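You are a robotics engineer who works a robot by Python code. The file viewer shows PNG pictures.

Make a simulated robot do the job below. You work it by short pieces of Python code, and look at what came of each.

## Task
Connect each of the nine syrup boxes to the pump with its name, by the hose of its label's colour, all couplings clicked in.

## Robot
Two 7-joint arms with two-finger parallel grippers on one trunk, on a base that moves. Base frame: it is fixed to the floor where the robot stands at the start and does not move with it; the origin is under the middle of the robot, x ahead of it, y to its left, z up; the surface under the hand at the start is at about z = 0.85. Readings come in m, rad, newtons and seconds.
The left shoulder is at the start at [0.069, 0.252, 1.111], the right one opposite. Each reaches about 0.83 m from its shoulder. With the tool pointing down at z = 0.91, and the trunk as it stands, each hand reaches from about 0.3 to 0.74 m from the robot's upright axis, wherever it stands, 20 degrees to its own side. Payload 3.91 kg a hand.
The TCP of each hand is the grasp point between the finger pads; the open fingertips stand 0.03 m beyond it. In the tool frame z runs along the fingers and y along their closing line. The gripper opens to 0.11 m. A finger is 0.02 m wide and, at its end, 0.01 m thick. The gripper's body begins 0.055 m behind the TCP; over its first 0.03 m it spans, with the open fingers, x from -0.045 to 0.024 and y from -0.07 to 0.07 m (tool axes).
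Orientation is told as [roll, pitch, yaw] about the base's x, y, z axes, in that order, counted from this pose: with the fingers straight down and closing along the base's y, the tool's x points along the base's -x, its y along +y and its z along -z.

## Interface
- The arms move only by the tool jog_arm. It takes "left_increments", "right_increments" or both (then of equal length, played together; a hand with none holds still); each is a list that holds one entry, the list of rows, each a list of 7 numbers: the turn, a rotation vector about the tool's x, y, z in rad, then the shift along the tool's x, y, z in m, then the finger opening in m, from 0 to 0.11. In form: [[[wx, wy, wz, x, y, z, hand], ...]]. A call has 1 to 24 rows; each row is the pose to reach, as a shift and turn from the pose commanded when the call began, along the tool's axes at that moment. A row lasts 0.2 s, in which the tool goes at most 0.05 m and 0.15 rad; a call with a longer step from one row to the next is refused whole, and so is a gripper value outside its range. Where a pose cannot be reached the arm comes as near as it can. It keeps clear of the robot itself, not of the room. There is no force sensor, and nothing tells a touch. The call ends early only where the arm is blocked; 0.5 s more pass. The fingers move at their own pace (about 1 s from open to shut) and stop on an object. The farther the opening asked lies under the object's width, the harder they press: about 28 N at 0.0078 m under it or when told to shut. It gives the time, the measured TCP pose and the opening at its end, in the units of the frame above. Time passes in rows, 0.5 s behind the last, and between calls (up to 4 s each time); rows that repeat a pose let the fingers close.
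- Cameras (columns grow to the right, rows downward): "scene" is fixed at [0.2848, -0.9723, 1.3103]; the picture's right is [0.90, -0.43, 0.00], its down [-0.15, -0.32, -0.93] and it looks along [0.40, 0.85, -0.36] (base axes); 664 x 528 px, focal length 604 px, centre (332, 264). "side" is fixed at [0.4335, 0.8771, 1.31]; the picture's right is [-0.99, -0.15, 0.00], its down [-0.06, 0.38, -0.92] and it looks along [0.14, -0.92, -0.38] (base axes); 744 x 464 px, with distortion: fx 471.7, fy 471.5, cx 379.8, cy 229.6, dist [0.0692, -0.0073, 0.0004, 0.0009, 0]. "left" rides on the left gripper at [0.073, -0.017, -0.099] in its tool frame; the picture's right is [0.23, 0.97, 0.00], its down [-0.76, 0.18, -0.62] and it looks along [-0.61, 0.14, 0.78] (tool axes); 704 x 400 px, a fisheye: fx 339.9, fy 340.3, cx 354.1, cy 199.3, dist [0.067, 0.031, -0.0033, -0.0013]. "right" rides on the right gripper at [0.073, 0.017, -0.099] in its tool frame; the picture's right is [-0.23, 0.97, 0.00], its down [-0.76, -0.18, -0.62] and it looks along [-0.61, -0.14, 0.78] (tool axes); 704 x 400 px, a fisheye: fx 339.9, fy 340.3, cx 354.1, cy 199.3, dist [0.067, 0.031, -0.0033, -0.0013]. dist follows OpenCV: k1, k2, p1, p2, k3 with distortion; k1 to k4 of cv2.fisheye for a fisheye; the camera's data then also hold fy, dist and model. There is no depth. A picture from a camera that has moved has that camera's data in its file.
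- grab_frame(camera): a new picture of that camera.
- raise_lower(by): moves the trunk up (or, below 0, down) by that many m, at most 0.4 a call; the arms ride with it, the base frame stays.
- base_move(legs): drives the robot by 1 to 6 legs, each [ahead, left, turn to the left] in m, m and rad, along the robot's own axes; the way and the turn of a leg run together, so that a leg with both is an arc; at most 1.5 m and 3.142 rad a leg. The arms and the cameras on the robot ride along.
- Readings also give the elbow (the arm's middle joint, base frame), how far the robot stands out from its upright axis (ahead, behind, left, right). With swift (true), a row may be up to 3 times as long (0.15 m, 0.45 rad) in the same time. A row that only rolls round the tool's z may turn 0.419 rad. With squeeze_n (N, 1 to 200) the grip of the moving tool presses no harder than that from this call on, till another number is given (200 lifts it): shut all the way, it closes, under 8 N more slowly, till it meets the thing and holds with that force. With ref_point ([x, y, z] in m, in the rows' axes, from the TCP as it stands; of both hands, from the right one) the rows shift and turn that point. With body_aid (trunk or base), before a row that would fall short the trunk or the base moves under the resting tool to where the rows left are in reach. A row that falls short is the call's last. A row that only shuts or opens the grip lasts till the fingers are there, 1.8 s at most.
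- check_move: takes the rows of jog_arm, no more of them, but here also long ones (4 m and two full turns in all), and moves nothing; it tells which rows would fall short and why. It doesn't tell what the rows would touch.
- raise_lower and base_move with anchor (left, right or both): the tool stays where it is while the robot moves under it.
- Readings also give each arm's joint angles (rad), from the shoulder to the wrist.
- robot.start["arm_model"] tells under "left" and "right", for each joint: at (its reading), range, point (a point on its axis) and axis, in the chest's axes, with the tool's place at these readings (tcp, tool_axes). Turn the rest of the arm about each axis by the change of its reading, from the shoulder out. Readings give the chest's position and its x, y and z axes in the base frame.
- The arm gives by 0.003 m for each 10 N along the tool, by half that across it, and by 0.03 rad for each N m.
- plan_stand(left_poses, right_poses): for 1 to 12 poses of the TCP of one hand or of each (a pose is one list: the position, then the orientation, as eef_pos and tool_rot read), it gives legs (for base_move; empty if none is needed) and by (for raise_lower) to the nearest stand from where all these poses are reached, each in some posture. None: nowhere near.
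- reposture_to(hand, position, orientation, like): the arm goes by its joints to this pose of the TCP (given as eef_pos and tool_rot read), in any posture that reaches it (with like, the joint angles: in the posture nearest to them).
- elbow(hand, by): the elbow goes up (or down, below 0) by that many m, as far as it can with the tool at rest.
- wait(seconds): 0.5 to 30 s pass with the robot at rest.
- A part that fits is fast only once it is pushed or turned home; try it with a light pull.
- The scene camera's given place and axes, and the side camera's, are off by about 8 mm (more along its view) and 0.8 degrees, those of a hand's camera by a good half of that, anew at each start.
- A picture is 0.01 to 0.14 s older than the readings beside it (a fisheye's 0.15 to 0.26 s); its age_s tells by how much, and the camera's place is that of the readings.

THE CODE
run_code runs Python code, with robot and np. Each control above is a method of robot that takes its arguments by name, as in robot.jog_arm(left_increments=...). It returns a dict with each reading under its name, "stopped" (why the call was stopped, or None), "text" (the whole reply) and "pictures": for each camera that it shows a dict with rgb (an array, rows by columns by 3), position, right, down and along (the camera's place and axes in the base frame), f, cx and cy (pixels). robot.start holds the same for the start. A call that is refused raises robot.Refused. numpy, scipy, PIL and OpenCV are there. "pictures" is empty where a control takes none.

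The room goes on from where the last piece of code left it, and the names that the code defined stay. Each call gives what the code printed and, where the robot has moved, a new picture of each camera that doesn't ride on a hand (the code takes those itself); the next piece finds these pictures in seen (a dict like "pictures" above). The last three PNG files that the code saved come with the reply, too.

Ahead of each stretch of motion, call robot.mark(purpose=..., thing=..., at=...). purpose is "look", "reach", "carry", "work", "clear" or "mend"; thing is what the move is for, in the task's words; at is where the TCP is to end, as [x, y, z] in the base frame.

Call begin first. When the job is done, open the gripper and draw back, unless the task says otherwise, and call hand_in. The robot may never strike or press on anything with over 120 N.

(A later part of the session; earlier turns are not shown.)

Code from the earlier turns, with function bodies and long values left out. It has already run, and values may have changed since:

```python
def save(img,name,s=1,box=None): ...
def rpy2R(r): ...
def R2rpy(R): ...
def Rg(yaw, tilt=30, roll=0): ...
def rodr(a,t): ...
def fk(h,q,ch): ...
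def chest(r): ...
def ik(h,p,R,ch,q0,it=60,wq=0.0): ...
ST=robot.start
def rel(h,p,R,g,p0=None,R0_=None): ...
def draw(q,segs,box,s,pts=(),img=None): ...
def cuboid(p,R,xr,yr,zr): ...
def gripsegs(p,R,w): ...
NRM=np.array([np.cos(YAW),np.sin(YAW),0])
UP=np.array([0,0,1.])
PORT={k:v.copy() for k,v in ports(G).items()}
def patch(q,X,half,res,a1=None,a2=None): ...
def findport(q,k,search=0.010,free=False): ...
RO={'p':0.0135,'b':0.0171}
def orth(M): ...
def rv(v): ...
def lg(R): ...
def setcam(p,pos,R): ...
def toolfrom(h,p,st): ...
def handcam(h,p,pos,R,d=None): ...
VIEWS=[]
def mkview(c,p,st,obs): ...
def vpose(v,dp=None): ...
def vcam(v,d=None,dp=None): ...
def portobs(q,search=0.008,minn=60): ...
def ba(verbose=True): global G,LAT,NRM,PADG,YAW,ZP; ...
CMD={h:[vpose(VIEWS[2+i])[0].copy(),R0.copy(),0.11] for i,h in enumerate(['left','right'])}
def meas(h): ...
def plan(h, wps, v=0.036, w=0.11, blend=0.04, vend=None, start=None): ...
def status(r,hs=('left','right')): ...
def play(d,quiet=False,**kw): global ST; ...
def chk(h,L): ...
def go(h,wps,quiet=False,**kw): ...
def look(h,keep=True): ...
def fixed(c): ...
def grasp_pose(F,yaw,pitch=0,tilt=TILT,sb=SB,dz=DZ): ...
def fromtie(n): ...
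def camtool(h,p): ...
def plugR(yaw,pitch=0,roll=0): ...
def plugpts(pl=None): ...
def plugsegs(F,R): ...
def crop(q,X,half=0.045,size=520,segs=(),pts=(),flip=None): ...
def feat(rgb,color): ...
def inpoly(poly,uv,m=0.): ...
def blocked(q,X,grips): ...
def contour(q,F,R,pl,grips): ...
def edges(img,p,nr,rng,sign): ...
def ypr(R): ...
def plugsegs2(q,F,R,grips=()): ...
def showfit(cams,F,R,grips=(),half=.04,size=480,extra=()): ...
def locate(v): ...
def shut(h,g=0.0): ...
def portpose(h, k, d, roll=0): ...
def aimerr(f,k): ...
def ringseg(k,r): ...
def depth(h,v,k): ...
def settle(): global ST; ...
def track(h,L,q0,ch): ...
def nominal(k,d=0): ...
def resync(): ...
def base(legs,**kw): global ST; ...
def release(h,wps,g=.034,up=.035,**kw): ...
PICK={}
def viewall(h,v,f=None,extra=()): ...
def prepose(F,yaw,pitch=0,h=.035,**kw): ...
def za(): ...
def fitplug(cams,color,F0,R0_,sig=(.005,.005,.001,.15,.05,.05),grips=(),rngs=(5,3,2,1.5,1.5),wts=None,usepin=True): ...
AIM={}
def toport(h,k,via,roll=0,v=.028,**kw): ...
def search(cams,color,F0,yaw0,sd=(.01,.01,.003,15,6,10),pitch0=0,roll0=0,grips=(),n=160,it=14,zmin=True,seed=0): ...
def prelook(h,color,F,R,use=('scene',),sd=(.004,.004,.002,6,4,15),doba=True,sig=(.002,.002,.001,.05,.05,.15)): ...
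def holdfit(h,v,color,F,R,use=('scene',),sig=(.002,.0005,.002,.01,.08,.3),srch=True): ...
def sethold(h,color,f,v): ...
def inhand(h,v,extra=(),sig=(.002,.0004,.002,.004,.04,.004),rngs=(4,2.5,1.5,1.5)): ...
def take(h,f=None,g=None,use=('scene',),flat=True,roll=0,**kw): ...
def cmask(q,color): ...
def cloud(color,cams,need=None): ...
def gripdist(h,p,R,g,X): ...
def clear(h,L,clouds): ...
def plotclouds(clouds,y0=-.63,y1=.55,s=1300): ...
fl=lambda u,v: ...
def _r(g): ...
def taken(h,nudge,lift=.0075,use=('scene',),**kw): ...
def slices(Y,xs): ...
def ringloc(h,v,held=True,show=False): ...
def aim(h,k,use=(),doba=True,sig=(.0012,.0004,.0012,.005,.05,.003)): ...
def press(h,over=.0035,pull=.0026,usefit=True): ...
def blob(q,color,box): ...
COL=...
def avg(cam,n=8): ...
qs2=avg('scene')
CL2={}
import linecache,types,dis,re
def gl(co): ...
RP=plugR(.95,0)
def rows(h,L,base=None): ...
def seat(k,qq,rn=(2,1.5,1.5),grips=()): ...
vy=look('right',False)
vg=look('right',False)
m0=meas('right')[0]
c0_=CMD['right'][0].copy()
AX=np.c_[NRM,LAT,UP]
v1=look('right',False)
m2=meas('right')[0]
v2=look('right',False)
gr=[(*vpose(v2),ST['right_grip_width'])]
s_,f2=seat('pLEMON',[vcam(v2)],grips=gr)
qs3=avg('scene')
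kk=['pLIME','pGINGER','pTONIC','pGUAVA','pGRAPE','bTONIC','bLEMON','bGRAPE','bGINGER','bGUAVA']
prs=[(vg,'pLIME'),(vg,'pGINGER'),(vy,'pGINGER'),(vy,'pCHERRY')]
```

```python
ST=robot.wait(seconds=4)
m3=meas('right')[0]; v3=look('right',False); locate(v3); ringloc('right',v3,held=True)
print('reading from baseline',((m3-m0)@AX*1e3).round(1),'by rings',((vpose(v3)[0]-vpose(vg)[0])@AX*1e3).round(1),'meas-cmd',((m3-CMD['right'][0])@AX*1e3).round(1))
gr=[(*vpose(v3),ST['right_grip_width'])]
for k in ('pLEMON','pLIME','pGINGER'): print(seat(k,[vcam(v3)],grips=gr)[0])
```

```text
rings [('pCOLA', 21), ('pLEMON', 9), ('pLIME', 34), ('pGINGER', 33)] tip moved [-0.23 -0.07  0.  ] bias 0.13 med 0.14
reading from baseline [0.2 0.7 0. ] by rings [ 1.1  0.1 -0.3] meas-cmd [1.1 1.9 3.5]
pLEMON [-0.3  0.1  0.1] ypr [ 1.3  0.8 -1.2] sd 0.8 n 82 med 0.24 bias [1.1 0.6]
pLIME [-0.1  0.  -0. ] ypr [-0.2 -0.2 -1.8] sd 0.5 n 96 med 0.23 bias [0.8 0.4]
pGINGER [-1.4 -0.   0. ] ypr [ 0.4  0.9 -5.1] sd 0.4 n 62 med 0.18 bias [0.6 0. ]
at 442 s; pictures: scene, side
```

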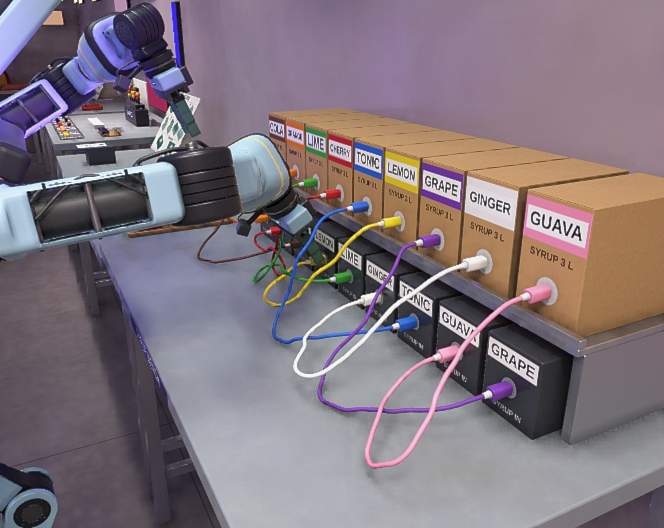

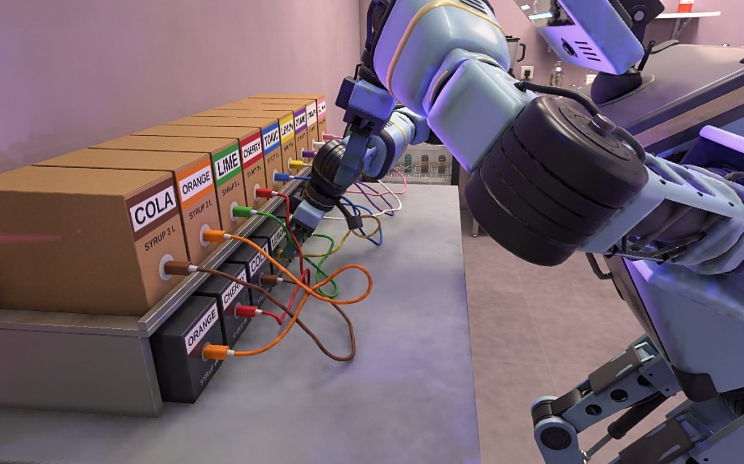

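```python
Fw=PORT['pGINGER']-NRM*.0013; pgw,Rw=grasp_pose(Fw,.95,0,sb=.0145,dz=-.002)
robot.mark(purpose='mend',thing='white coupling at the GINGER pump, which stands proud: grip it to try it and press it home',at=pgw.tolist())
p_,R_,_=CMD['right']
Lr=[(p_,R_,.028)]+plan('right',[(p_-NRM*.025+UP*.02,R_,.028),(np.array([.655,.03,.99]),R_,.028),(np.array([.672,-.012,1.075]),R_,.028)],start=(p_,R_,.028),v=.028,blend=.03)
print(chk('right',Lr)); play({'right':Lr}); settle()
vb=look('right',False); locate(vb); ringloc('right',vb,held=False); qb=vcam(vb)
gr=[(*vpose(vb),ST['right_grip_width'])]
kk=['bLIME','bCHERRY','bTONIC','bLEMON','pLEMON','pLIME']
for k in kk: print(seat(k,[qb],grips=gr)[0])
save(qb['rgb'][::-1,::-1],'a.png',2)
save(np.concatenate([showfit([qb],PORT[k],RP,size=400,half=.028,extra=[ringseg(k,RO[k[0]])]) for k in kk[:4]],1),'b.png')
```

```text
every row is in reach
right at [ 0.6714 -0.0105  1.0773] rot [ -0.2 -30.3   0.9] err mm [-0.6  1.5  2.3] deg [-0.14 -0.31 -0.12] grip 0.0278 elbow [ 0.43 -0.28  1.22] q [ 2.46  0.36 -1.69  1.54  1.43 -1.4   1.19]
rings [('bLIME', 36), ('bCHERRY', 28), ('bTONIC', 18)] tip moved [-0.16 -0.02  0.29] bias 0.01 med 0.11
bLIME [-0.5 -0.  -0.1] ypr [1.9 0.9 1.4] sd 0.7 n 82 med 0.18 bias [0.3 0. ]
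bCHERRY [-1.4  0.3  0.1] ypr [-0.6  0.3 -1.3] sd 1.1 n 78 med 0.08 bias [0.3 0.2]
bTONIC [-0.6  0.1 -0.1] ypr [0.9 0.2 2.5] sd 2.1 n 12 med 0.71 bias [0.3 0. ]
bLEMON [ 0. -0.  0.] ypr [ 0.7  0.6 -6.3] sd 0.7 n 78 med 0.30 bias [ 0.2 -0.1]
pLEMON [-0.7 -0.1 -0. ] ypr [ 1.4 -0.2 -2.7] sd 0.7 n 48 med 0.26 bias [0.9 0. ]
pLIME [ 0.  -0.2  0.1] ypr [ 0.  -0.1 -0.4] sd 0.6 n 82 med 0.23 bias [0.2 0.1]
at 445 s; pictures: scene, side, a.png, b.png
```

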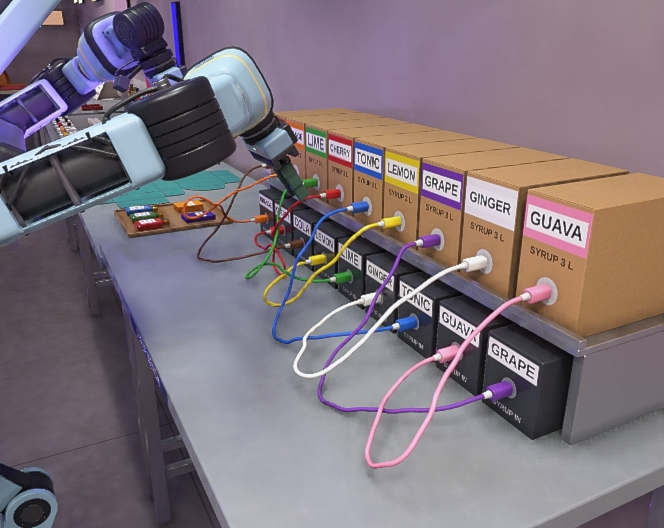

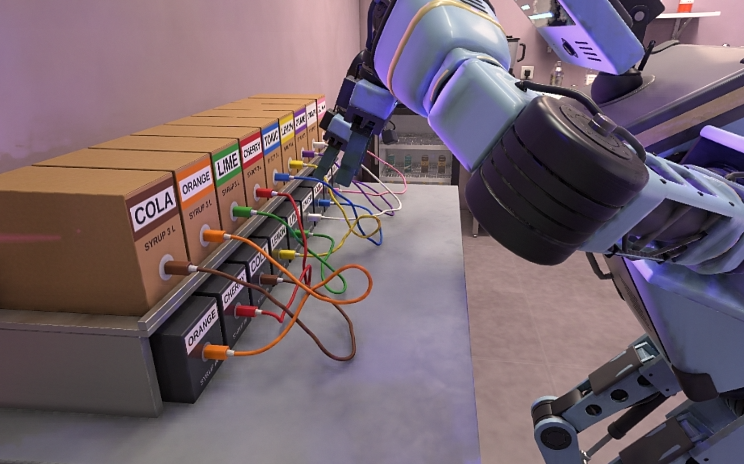

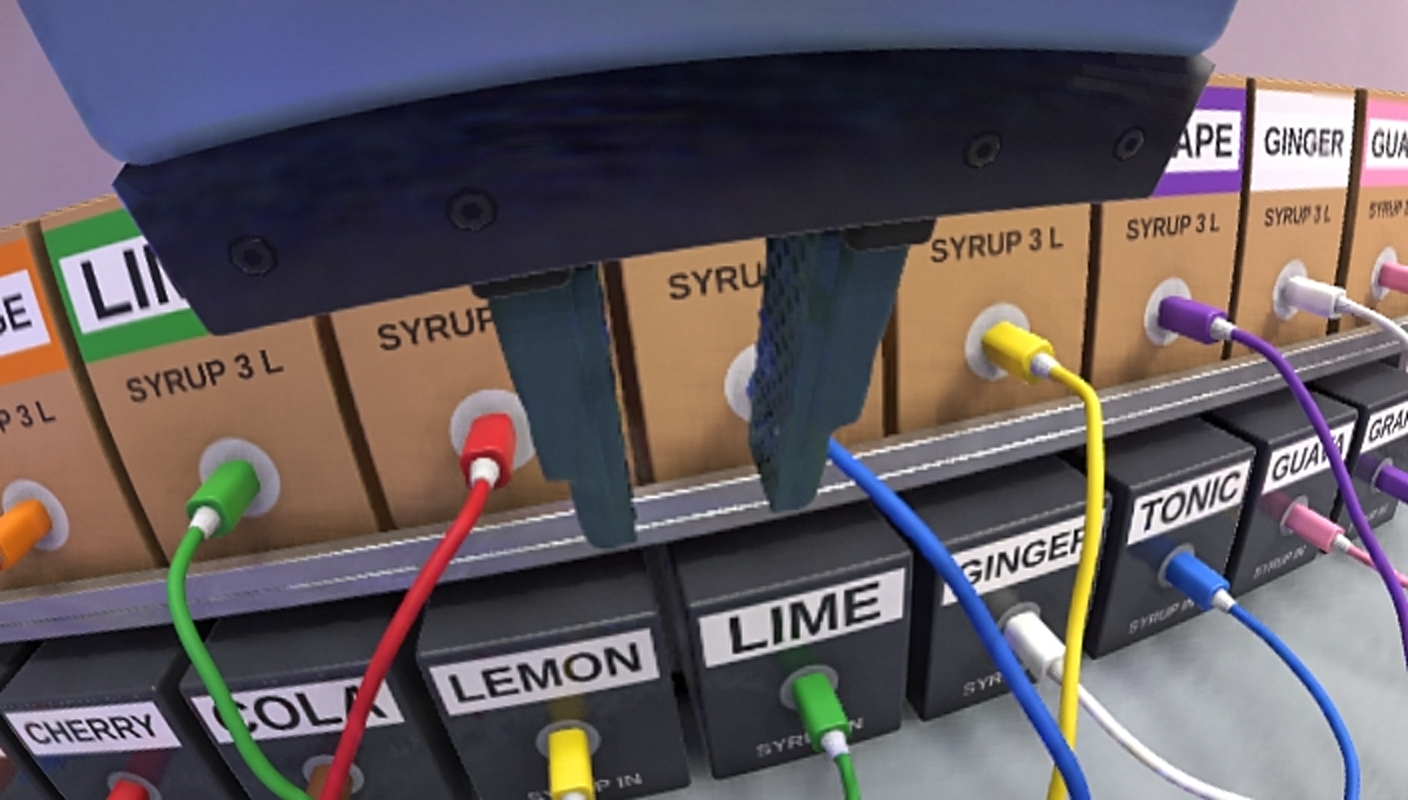

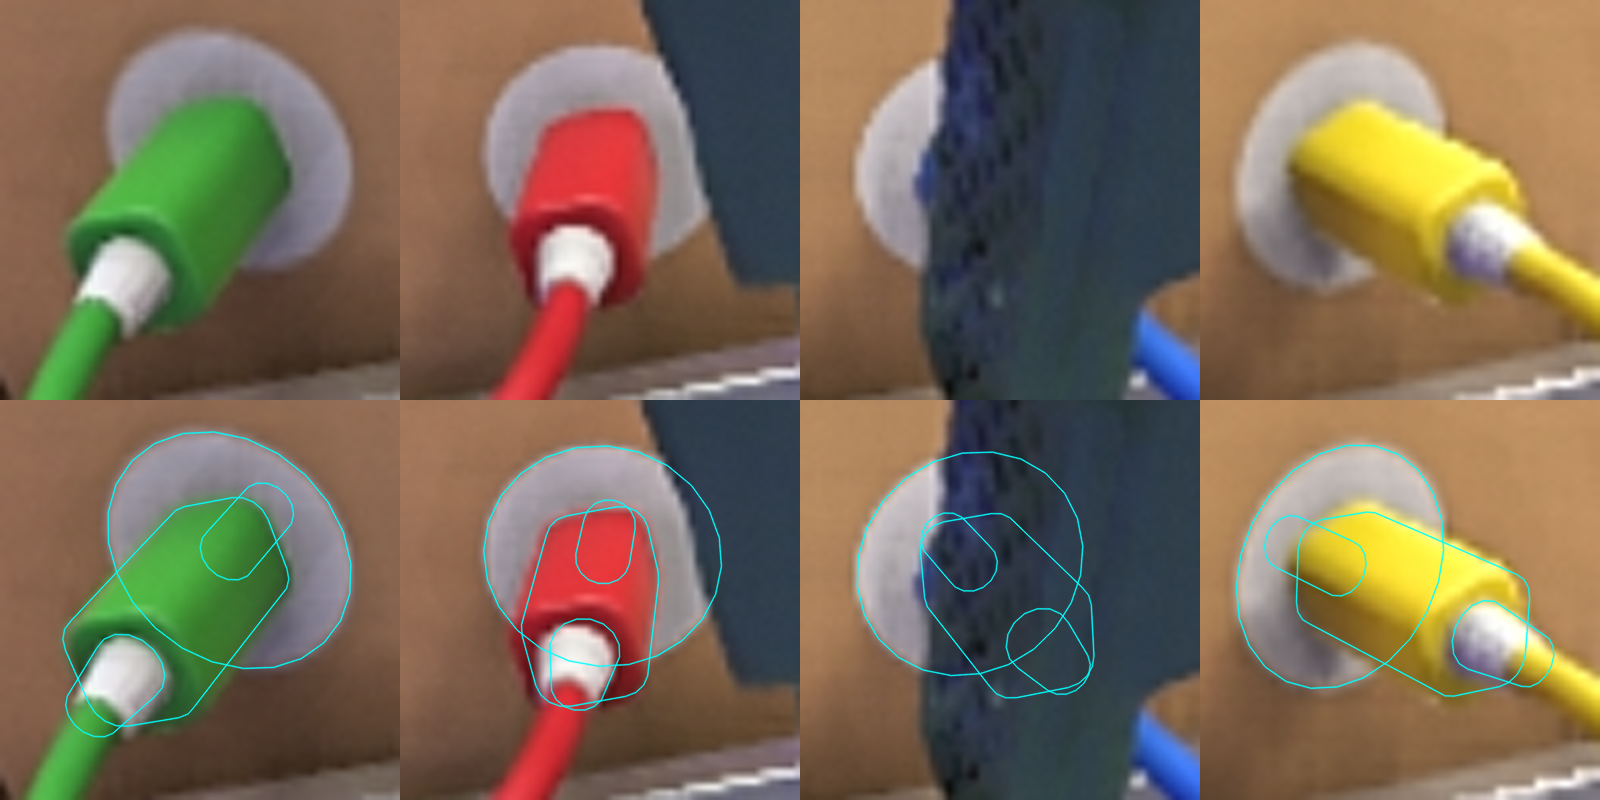

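```python
o=CMD['right'][0]-vpose(vb)[0]
prew=pgw+UP*.016-NRM*.025+o
Lw=plan('right',[(np.array([.635,-.15,1.065]),Rw,.028),(np.array([.66,-.17,.98]),Rw,.028),(prew,Rw,.028)],v=.03,blend=.035)
print(chk('right',Lw+[(pgw+NRM*.006,Rw,.028)])); clear('right',Lw,{c:CL2[c] for c in ('yellow','blue')})
play({'right':Lw}); settle()
vw=look('right',False); locate(vw); ringloc('right',vw,held=False); qw=vcam(vw)
gr=[(*vpose(vw),ST['right_grip_width'])]
kk=['pLEMON','pLIME','pGINGER','pTONIC','pGUAVA']
for k in kk:
    s_,f_=seat(k,[qw],grips=gr); print(s_)
save(qw['rgb'][::-1,::-1],'a.png',2)
save(np.concatenate([showfit([qw],PORT[k],RP,size=360,half=.028,extra=[ringseg(k,RO[k[0]])]) for k in kk],1),'b.png')
```

```text
every row is in reach
yellow {'finger': (0, 11), 'body': (0, 11), 'wrist': (31, 11), 'cam': (54, 11)} of 12
blue {'finger': (33, 1), 'body': (7, 11), 'wrist': (52, 11), 'cam': (43, 11)} of 12
right at [ 0.7084 -0.1653  0.9413] rot [ -0.2 -30.3   0.9] err mm [-0.9  1.   3.2] deg [-0.14 -0.31 -0.12] grip 0.0278 elbow [ 0.4  -0.39  1.14] q [ 2.25  0.7  -1.82  1.62  1.24 -1.12  1.02]
rings [('pLIME', 24), ('pGINGER', 28), ('pTONIC', 33), ('pGUAVA', 33)] tip moved [ 0.51 -0.97 -0.44] bias -0.02 med 0.11
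pLEMON [ 0.4 -0.1 -0.1] ypr [1.4 1.  1.6] sd 1.6 n 29 med 0.04 bias [0.7 0. ]
pLIME [-0.3  0.1  0.1] ypr [ 1.  -0.5  1.3] sd 0.6 n 93 med 0.21 bias [0.8 0.3]
pGINGER [-1.7 -0.  -0. ] ypr [ 0.5 -0.3  0.6] sd 0.8 n 61 med 0.17 bias [0.9 0. ]
pTONIC [-0.5 -0.   0. ] ypr [-0.3  0.1 -2.4] sd 0.6 n 90 med 0.23 bias [0.8 0.3]
pGUAVA [-0.5 -0.1  0.4] ypr [1.6 0.9 4.1] sd 0.5 n 87 med 0.25 bias [ 0.4 -0.1]
at 449 s; pictures: scene, side, a.png, b.png
```

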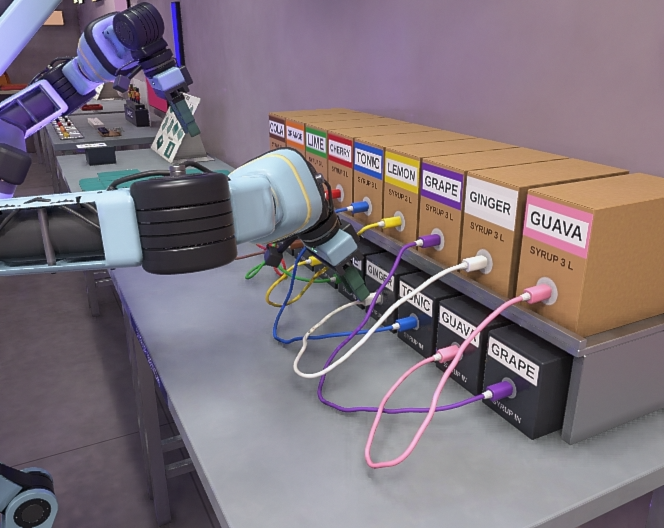

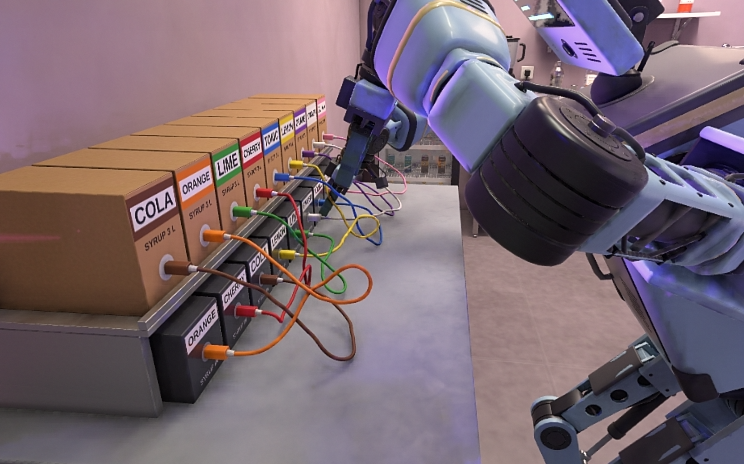

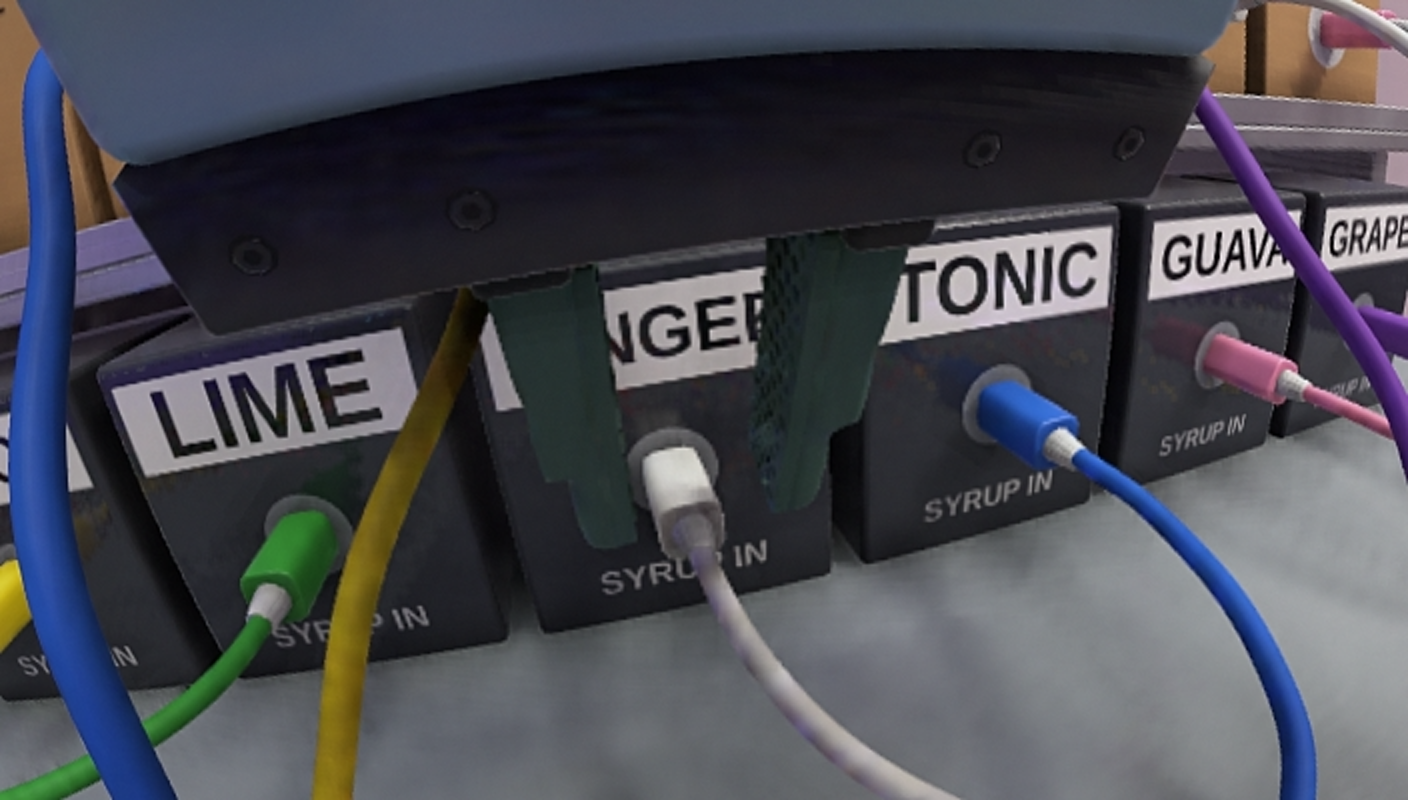

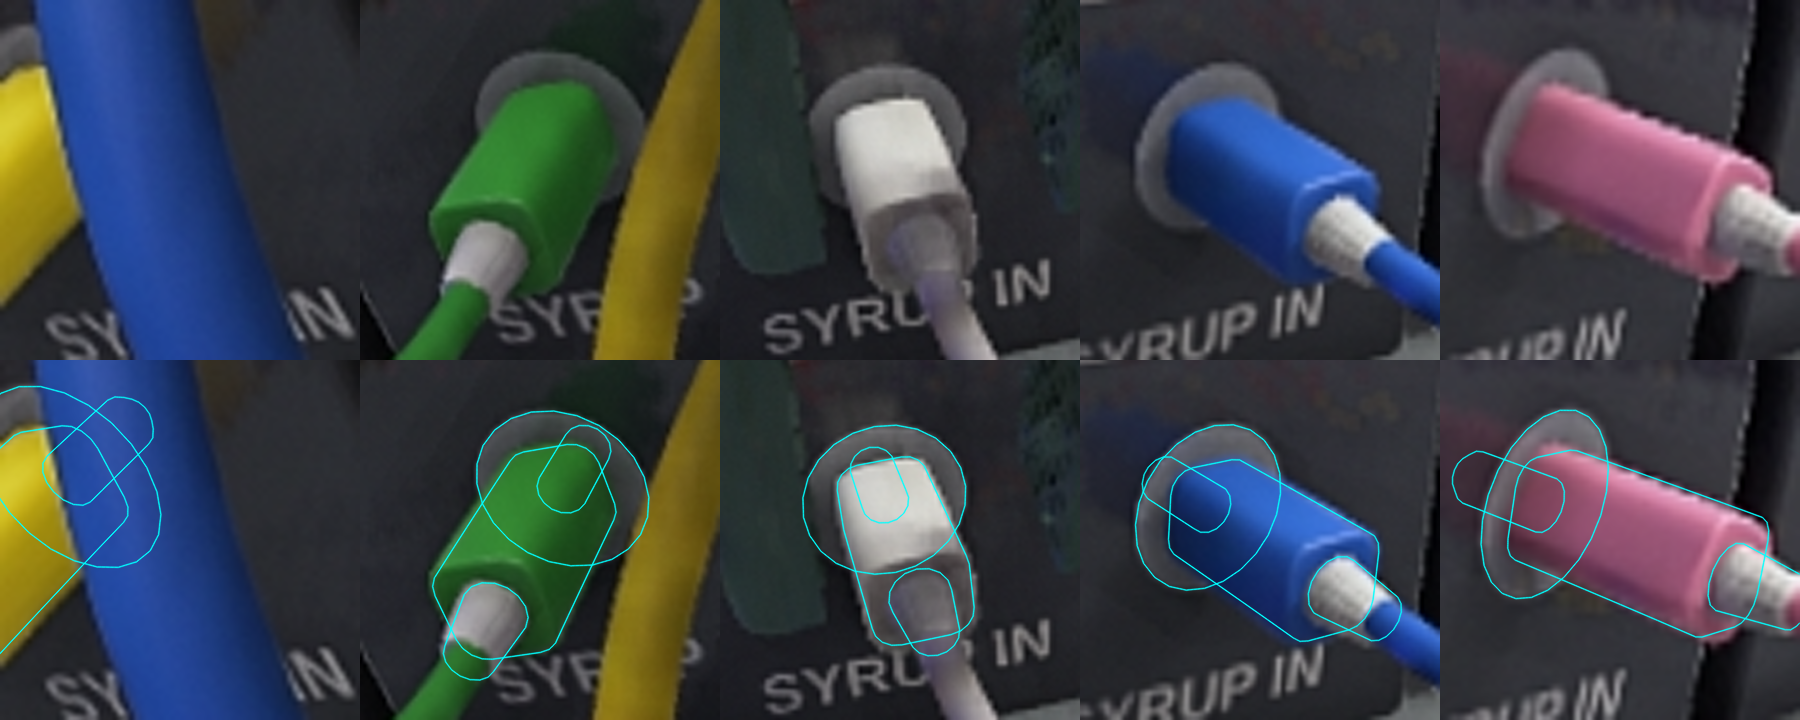

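```python
o=CMD['right'][0]-vpose(vw)[0]
Lg=plan('right',[(pgw+o-NRM*.008+UP*.006,Rw,.026),(pgw+o,Rw,.024)],v=.014,blend=.008)
play({'right':Lg+[(Lg[-1][0],Lg[-1][1],0.)]}); settle()
def probe(k,tag,ref=None):
    v=look('right',False); locate(v); ringloc('right',v,held=True); m=meas('right')[0]
    s_,f_=seat(k,[vcam(v)],grips=[(*vpose(v),ST['right_grip_width'])]); d=dict(v=v,m=m,f=f_,c=CMD['right'][0].copy())
    print(tag,s_)
    if ref: print('   cmd',((d['c']-ref['c'])@AX*1e3).round(1),'reading',((m-ref['m'])@AX*1e3).round(1),'by rings',((vpose(v)[0]-vpose(ref['v'])[0])@AX*1e3).round(1))
    return d
b0=probe('pGINGER','gripped'); print('tcp-aim',((vpose(b0['v'])[0]-pgw)*1e3).round(1))
robot.mark(purpose='work',thing='light pull on the white coupling at the GINGER pump',at=b0['m'].tolist())
play({'right':plan('right',[(b0['c']-NRM*.0028,None,0)],v=.004)},quiet=True); settle()
b1=probe('pGINGER','pulled',b0)
save(np.concatenate([showfit([vcam(b['v']),fixed('scene')],PORT['pGINGER'],RP,size=360,half=.028,extra=[ringseg('pGINGER',RO['p'])]) for b in (b0,b1)],1),'b.png')
```

```text
right at [ 0.7326 -0.1634  0.9248] rot [  0.1 -30.6   1. ] err mm [-1.1  2.1  3. ] deg [ 0.06 -0.6   0.11] grip 0.0151 elbow [ 0.41 -0.37  1.13] q [ 2.2   0.65 -1.81  1.5   1.24 -1.08  0.96]
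rings [('pLIME', 34), ('pGINGER', 8), ('pTONIC', 34), ('pGUAVA', 33)] tip moved [ 0.13 -0.7  -0.18] bias 0.04 med 0.08
gripped pGINGER [-1.6  0.1 -0. ] ypr [ 0.1  0.3 -0.2] sd 0.8 n 49 med 0.21 bias [0.9 0. ]
tcp-aim [0.2 0.4 0.5]
rings [('pLIME', 33), ('pGINGER', 9), ('pTONIC', 33), ('pGUAVA', 33)] tip moved [ 0.82 -0.68  0.25] bias -0.00 med 0.08
pulled pGINGER [-1.9  0.1 -0. ] ypr [ 0.5  0.5 -0. ] sd 0.8 n 48 med 0.23 bias [1. 0.]
   cmd [-2.8 -0.   0. ] reading [-0.3 -0.4 -0.3] by rings [-0.3 -0.3 -0.3]
at 452 s; pictures: scene, side, b.png
```

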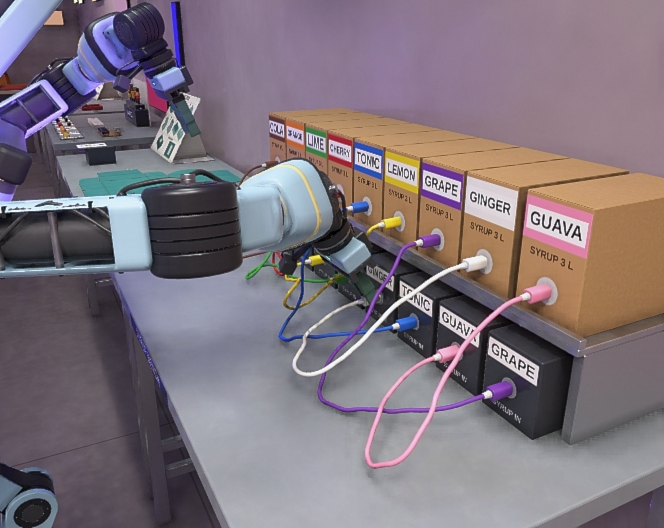

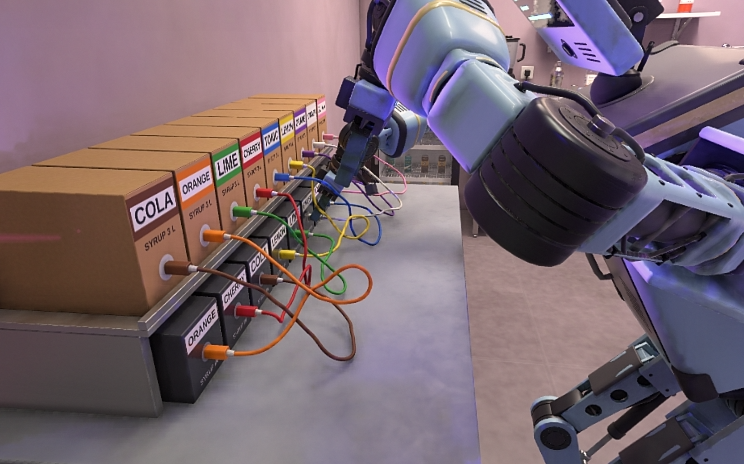

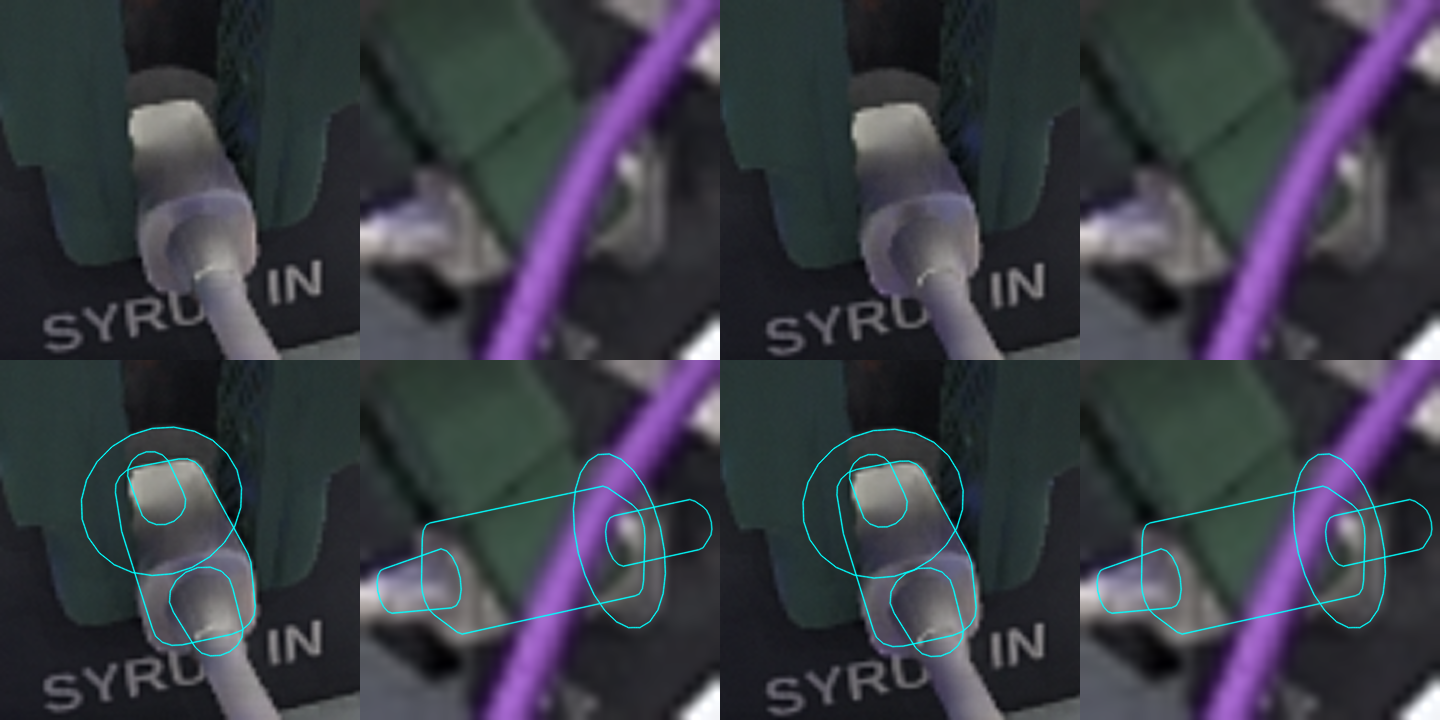

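```python
robot.mark(purpose='work',thing='press the white coupling fully home in the GINGER pump',at=(b0['m']+NRM*.0013).tolist())
play({'right':plan('right',[(b0['c']+NRM*.0026,None,0)],v=.004)},quiet=True); settle()
b2=probe('pGINGER','pressed 2.6',b0)
if (vpose(b2['v'])[0]-vpose(b0['v'])[0])@NRM<.0012:
    play({'right':plan('right',[(b0['c']+NRM*.0056,None,0)],v=.004)},quiet=True); settle()
    b3=probe('pGINGER','pressed 5.6',b0)
else: b3=b2
save(np.concatenate([showfit([vcam(b['v']),fixed('scene')],PORT['pGINGER'],RP,size=360,half=.028,extra=[ringseg('pGINGER',RO['p'])]) for b in (b2,b3)],1),'b.png')
```

```text
rings [('pLIME', 33), ('pGINGER', 9), ('pTONIC', 34), ('pGUAVA', 34)] tip moved [ 0.73 -0.55 -0.23] bias 0.02 med 0.09
pressed 2.6 pGINGER [-1.5  0.1  0. ] ypr [0.6 0.4 0.3] sd 0.8 n 48 med 0.20 bias [1. 0.]
   cmd [2.6 0.  0. ] reading [-0.  -0.3  0.2] by rings [-0.  -0.2  0.1]
rings [('pLIME', 34), ('pGINGER', 8), ('pTONIC', 33), ('pGUAVA', 34)] tip moved [-0.43 -0.64  0.06] bias 0.02 med 0.10
pressed 5.6 pGINGER [-0.3  0.1  0. ] ypr [0.6 0.3 0.3] sd 0.8 n 48 med 0.27 bias [0.9 0. ]
   cmd [ 5.6 -0.   0. ] reading [3.1 0.1 0.6] by rings [ 1.4 -0.2  0.3]
at 455 s; pictures: scene, side, b.png
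```

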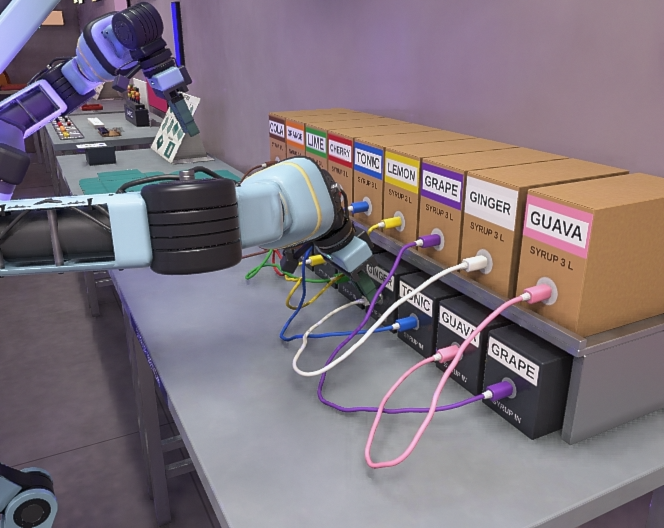

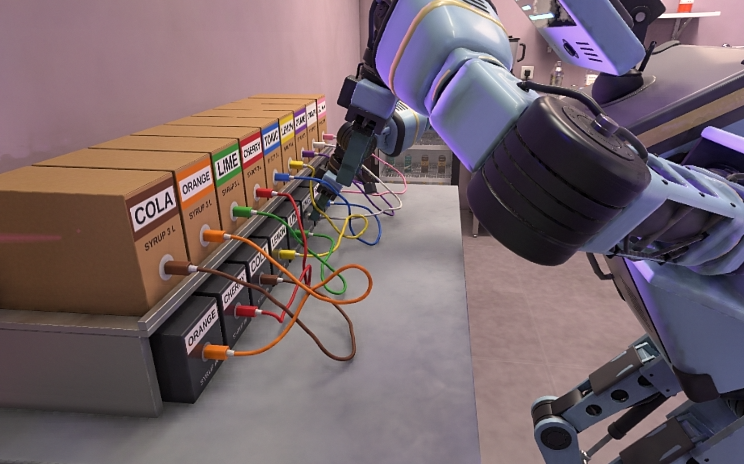

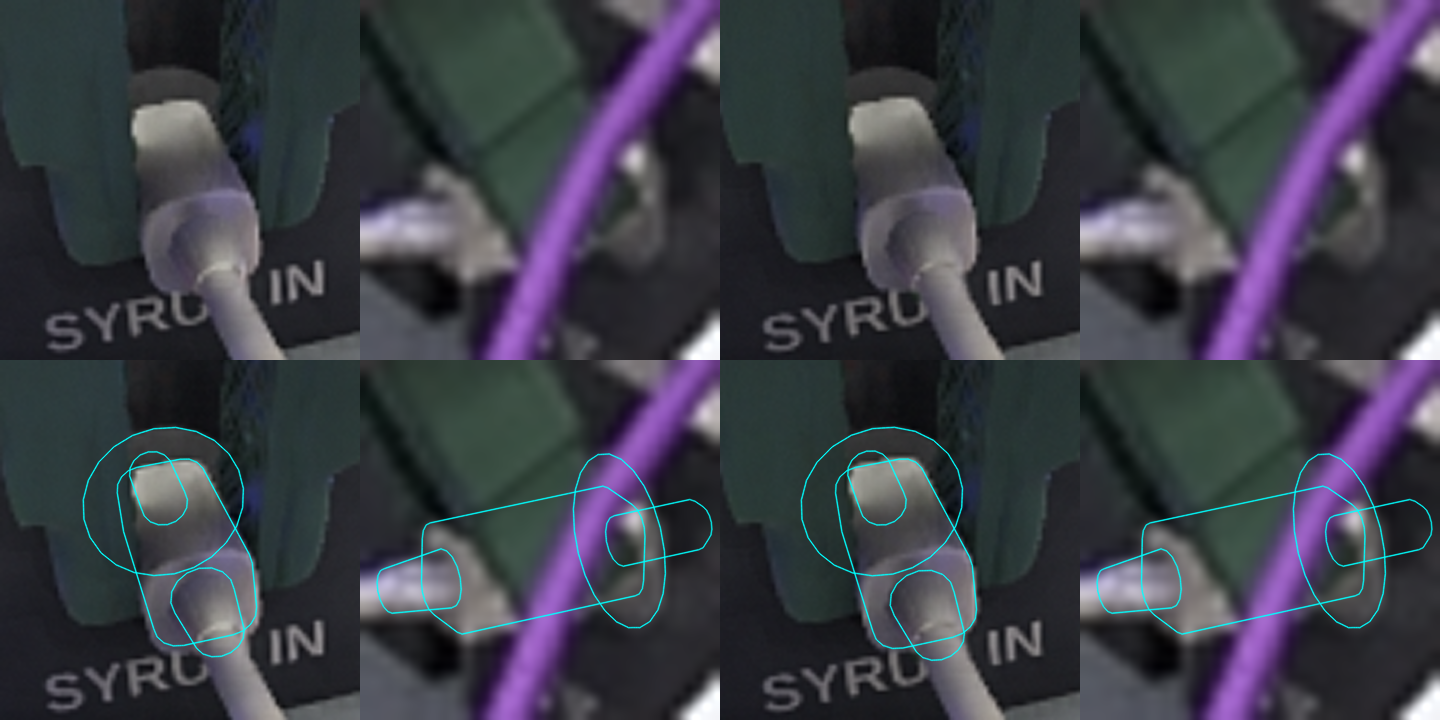

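```python
robot.mark(purpose='work',thing='light pull on the white coupling at the GINGER pump',at=(b0['m']+NRM*.0013).tolist())
play({'right':plan('right',[(b0['c']-NRM*.0016,None,0)],v=.004)},quiet=True); settle()
b4=probe('pGINGER','pulled',b0)
prs=[(AIM['left']['v'],'bCOLA'),(AIM['left']['v2'],'bCOLA'),(AIM['left']['v2'],'bLIME'),(AIM['left']['v'],'bCHERRY'),(AIM['left']['v'],'pORANGE')]
save(np.concatenate([showfit([vcam(x)],PORT[k],RP,size=360,half=.028,extra=[ringseg(k,RO[k[0]])]) for x,k in prs],1),'a.png')
```

```text
rings [('pLIME', 33), ('pGINGER', 8), ('pTONIC', 34), ('pGUAVA', 33)] tip moved [-0.51 -0.22 -0.55] bias 0.00 med 0.07
pulled pGINGER [-0.7  0.   0. ] ypr [ 0.6  0.6 -0.1] sd 0.8 n 48 med 0.23 bias [0.9 0. ]
   cmd [-1.6  0.   0. ] reading [2.7 0.2 0.1] by rings [ 0.9 -0.3 -0.2]
at 456 s; pictures: scene, side, a.png
```

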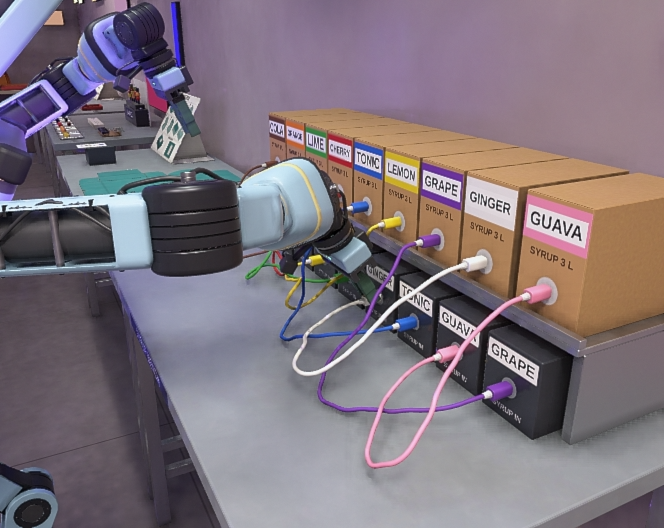

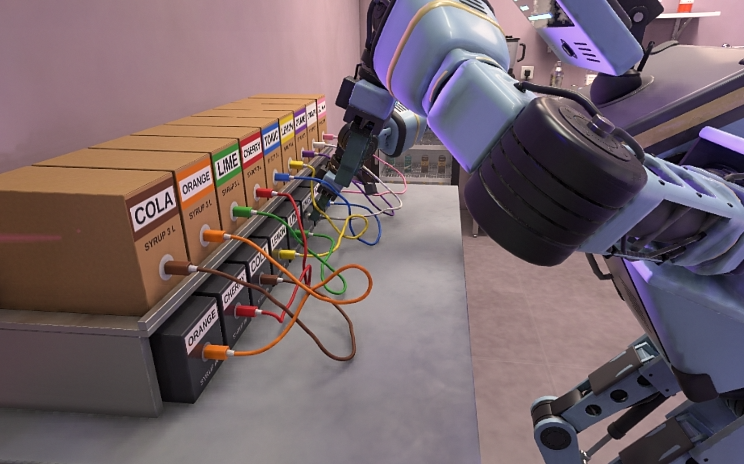

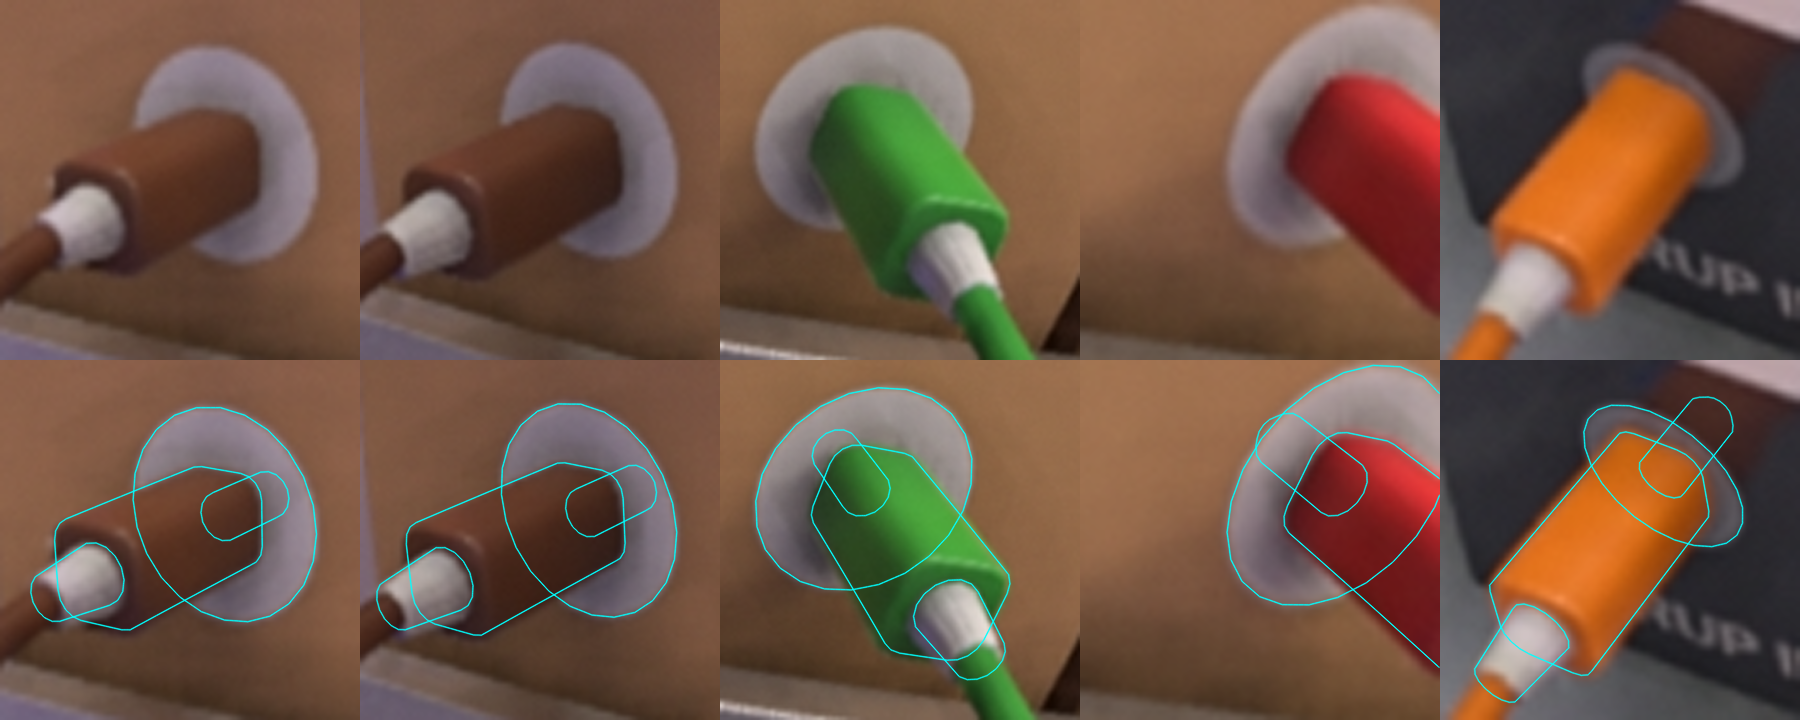

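```python
def seat2(k,qq,grips=(),rolls=(0,-20,20,-35,35,45)):
    best=None
    for r_ in rolls:
        f=fitplug(qq,COL[k[1:]],PORT[k]-NRM*.0005,RP@rv([np.radians(r_),0,0]),sig=(.003,.0003,.0003,.015,.015,.25),usepin=False,rngs=(2,1.5,1.5),grips=grips)
        if best is None or f['med']<best['med']-.03: best=f
    f=best; return (round(float((f['F']-PORT[k])@NRM*1e3),1),round(float(f['sd'][0]*1e3),1),round(float(ypr(f['R'])[2])),round(f['med'],2)),f
for k,x,g_ in (('bGINGER',AIM['right']['v2'],.015),('bORANGE',AIM['left']['v2'],.0152),('pGINGER',b4['v'],.0151),('pGINGER',b1['v'],.0151),('pLEMON',v2,.0147)):
    print(k,'held, pulled',seat2(k,[vcam(x)],grips=[(*vpose(x),g_)],rolls=(0,))[0])
qd3=avg('side'); qs3=avg('scene')
print('side',[(k,seat2(k,[qd3])[0]) for k in ('bCOLA','bORANGE','bLIME','bCHERRY','bTONIC','bLEMON','pORANGE','pCHERRY','pCOLA','pLEMON')])
print('scene',[(k,seat2(k,[qs2])[0]) for k in ('bLIME','bCHERRY','bTONIC','bLEMON','bGRAPE','bGINGER','bGUAVA','pLIME','pTONIC','pGRAPE')])
for n_,x,ks_ in (('vb',vb,('bORANGE','bLIME','bCHERRY','bLEMON','bGRAPE','bGINGER','pTONIC','pGUAVA')),('aimL',AIM['left']['v'],('bCOLA','bLIME','bCHERRY')),('aimL2',AIM['left']['v2'],('bCOLA','bLIME')),('vy',vy,('pCHERRY','pCOLA','pLIME')),('b4',b4['v'],('pLIME','pTONIC','pGUAVA','pGRAPE'))):
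    print(n_,[(k,seat2(k,[vcam(x)])[0]) for k in ks_])
save(np.concatenate([showfit([qd3],PORT[k],RP,size=360,half=.028,extra=[ringseg(k,RO[k[0]])]) for k in ('bCOLA','bORANGE','bLIME','bCHERRY','bTONIC')],1),'a.png')
save(np.concatenate([showfit([qd3],PORT[k],RP,size=360,half=.028,extra=[ringseg(k,RO[k[0]])]) for k in ('pORANGE','pCHERRY','pCOLA','pLEMON','bLEMON')],1),'b.png')
save(np.concatenate([showfit([qs2],PORT[k],RP,size=360,half=.028,extra=[ringseg(k,RO[k[0]])]) for k in ('bLIME','bCHERRY','bTONIC','bLEMON','bGINGER')],1),'c.png')
```

```text
bGINGER held, pulled (-1.7, 0.6, 1, 0.28)
bORANGE held, pulled (-0.2, 0.7, -1, 0.23)
pGINGER held, pulled (-0.8, 0.6, -1, 0.22)
pGINGER held, pulled (-2.0, 0.6, 0, 0.22)
pLEMON held, pulled (-0.5, 0.6, -2, 0.24)
side [('bCOLA', (-1.2, 0.7, 2, 0.07)), ('bORANGE', (-0.6, 0.6, -2, 0.23)), ('bLIME', (-0.9, 0.8, -3, 0.13)), ('bCHERRY', (-1.2, 0.9, -4, 0.18)), ('bTONIC', (-1.5, 1.0, 24, 0.1)), ('bLEMON', (-2.7, 1.1, -22, 0.32)), ('pORANGE', (-0.9, 0.6, 19, 0.24)), ('pCHERRY', (-0.4, 0.6, 1, 0.19)), ('pCOLA', (-0.5, 0.9, -1, 0.12)), ('pLEMON', (-2.0, 0.9, -5, 0.32))]
scene [('bLIME', (-0.8, 1.0, 6, 0.16)), ('bCHERRY', (-1.5, 1.0, 4, 0.14)), ('bTONIC', (-1.3, 0.8, 23, 0.16)), ('bLEMON', (-1.6, 0.9, -19, 0.28)), ('bGRAPE', (-0.2, 0.7, 13, 0.12)), ('bGINGER', (-1.5, 0.7, 1, 0.13)), ('bGUAVA', (-0.9, 0.7, 5, 0.13)), ('pLIME', (-0.9, 0.8, 19, 0.19)), ('pTONIC', (-1.0, 0.7, 15, 0.18)), ('pGRAPE', (-1.3, 0.5, 2, 0.15))]
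vb [('bORANGE', (-0.7, 0.6, 2, 0.1)), ('bLIME', (-0.4, 0.6, 3, 0.15)), ('bCHERRY', (-1.7, 0.8, -2, 0.12)), ('bLEMON', (-0.1, 0.6, -18, 0.19)), ('bGRAPE', (-0.7, 0.5, -2, 0.13)), ('bGINGER', (0.3, 0.5, 7, 0.22)), ('pTONIC', (-0.7, 0.4, -10, 0.23)), ('pGUAVA', (-0.8, 0.5, 4, 0.23))]
aimL [('bCOLA', (-1.0, 0.6, -1, 0.08)), ('bLIME', (-0.3, 0.6, -2, 0.17)), ('bCHERRY', (-0.9, 0.5, -1, 0.18))]
aimL2 [('bCOLA', (-1.2, 0.5, -2, 0.07)), ('bLIME', (-0.4, 0.5, -4, 0.23))]
vy [('pCHERRY', (-1.0, 0.5, 23, 0.12)), ('pCOLA', (-0.2, 0.7, 3, 0.08)), ('pLIME', (-0.2, 0.4, -4, 0.23))]
b4 [('pLIME', (-0.4, 0.5, 27, 0.18)), ('pTONIC', (-0.3, 0.4, -10, 0.27)), ('pGUAVA', (-0.4, 0.3, -54, 0.21)), ('pGRAPE', (-0.5, 3.0, 0, 9))]
at 456 s; pictures: a.png, b.png, c.png
```

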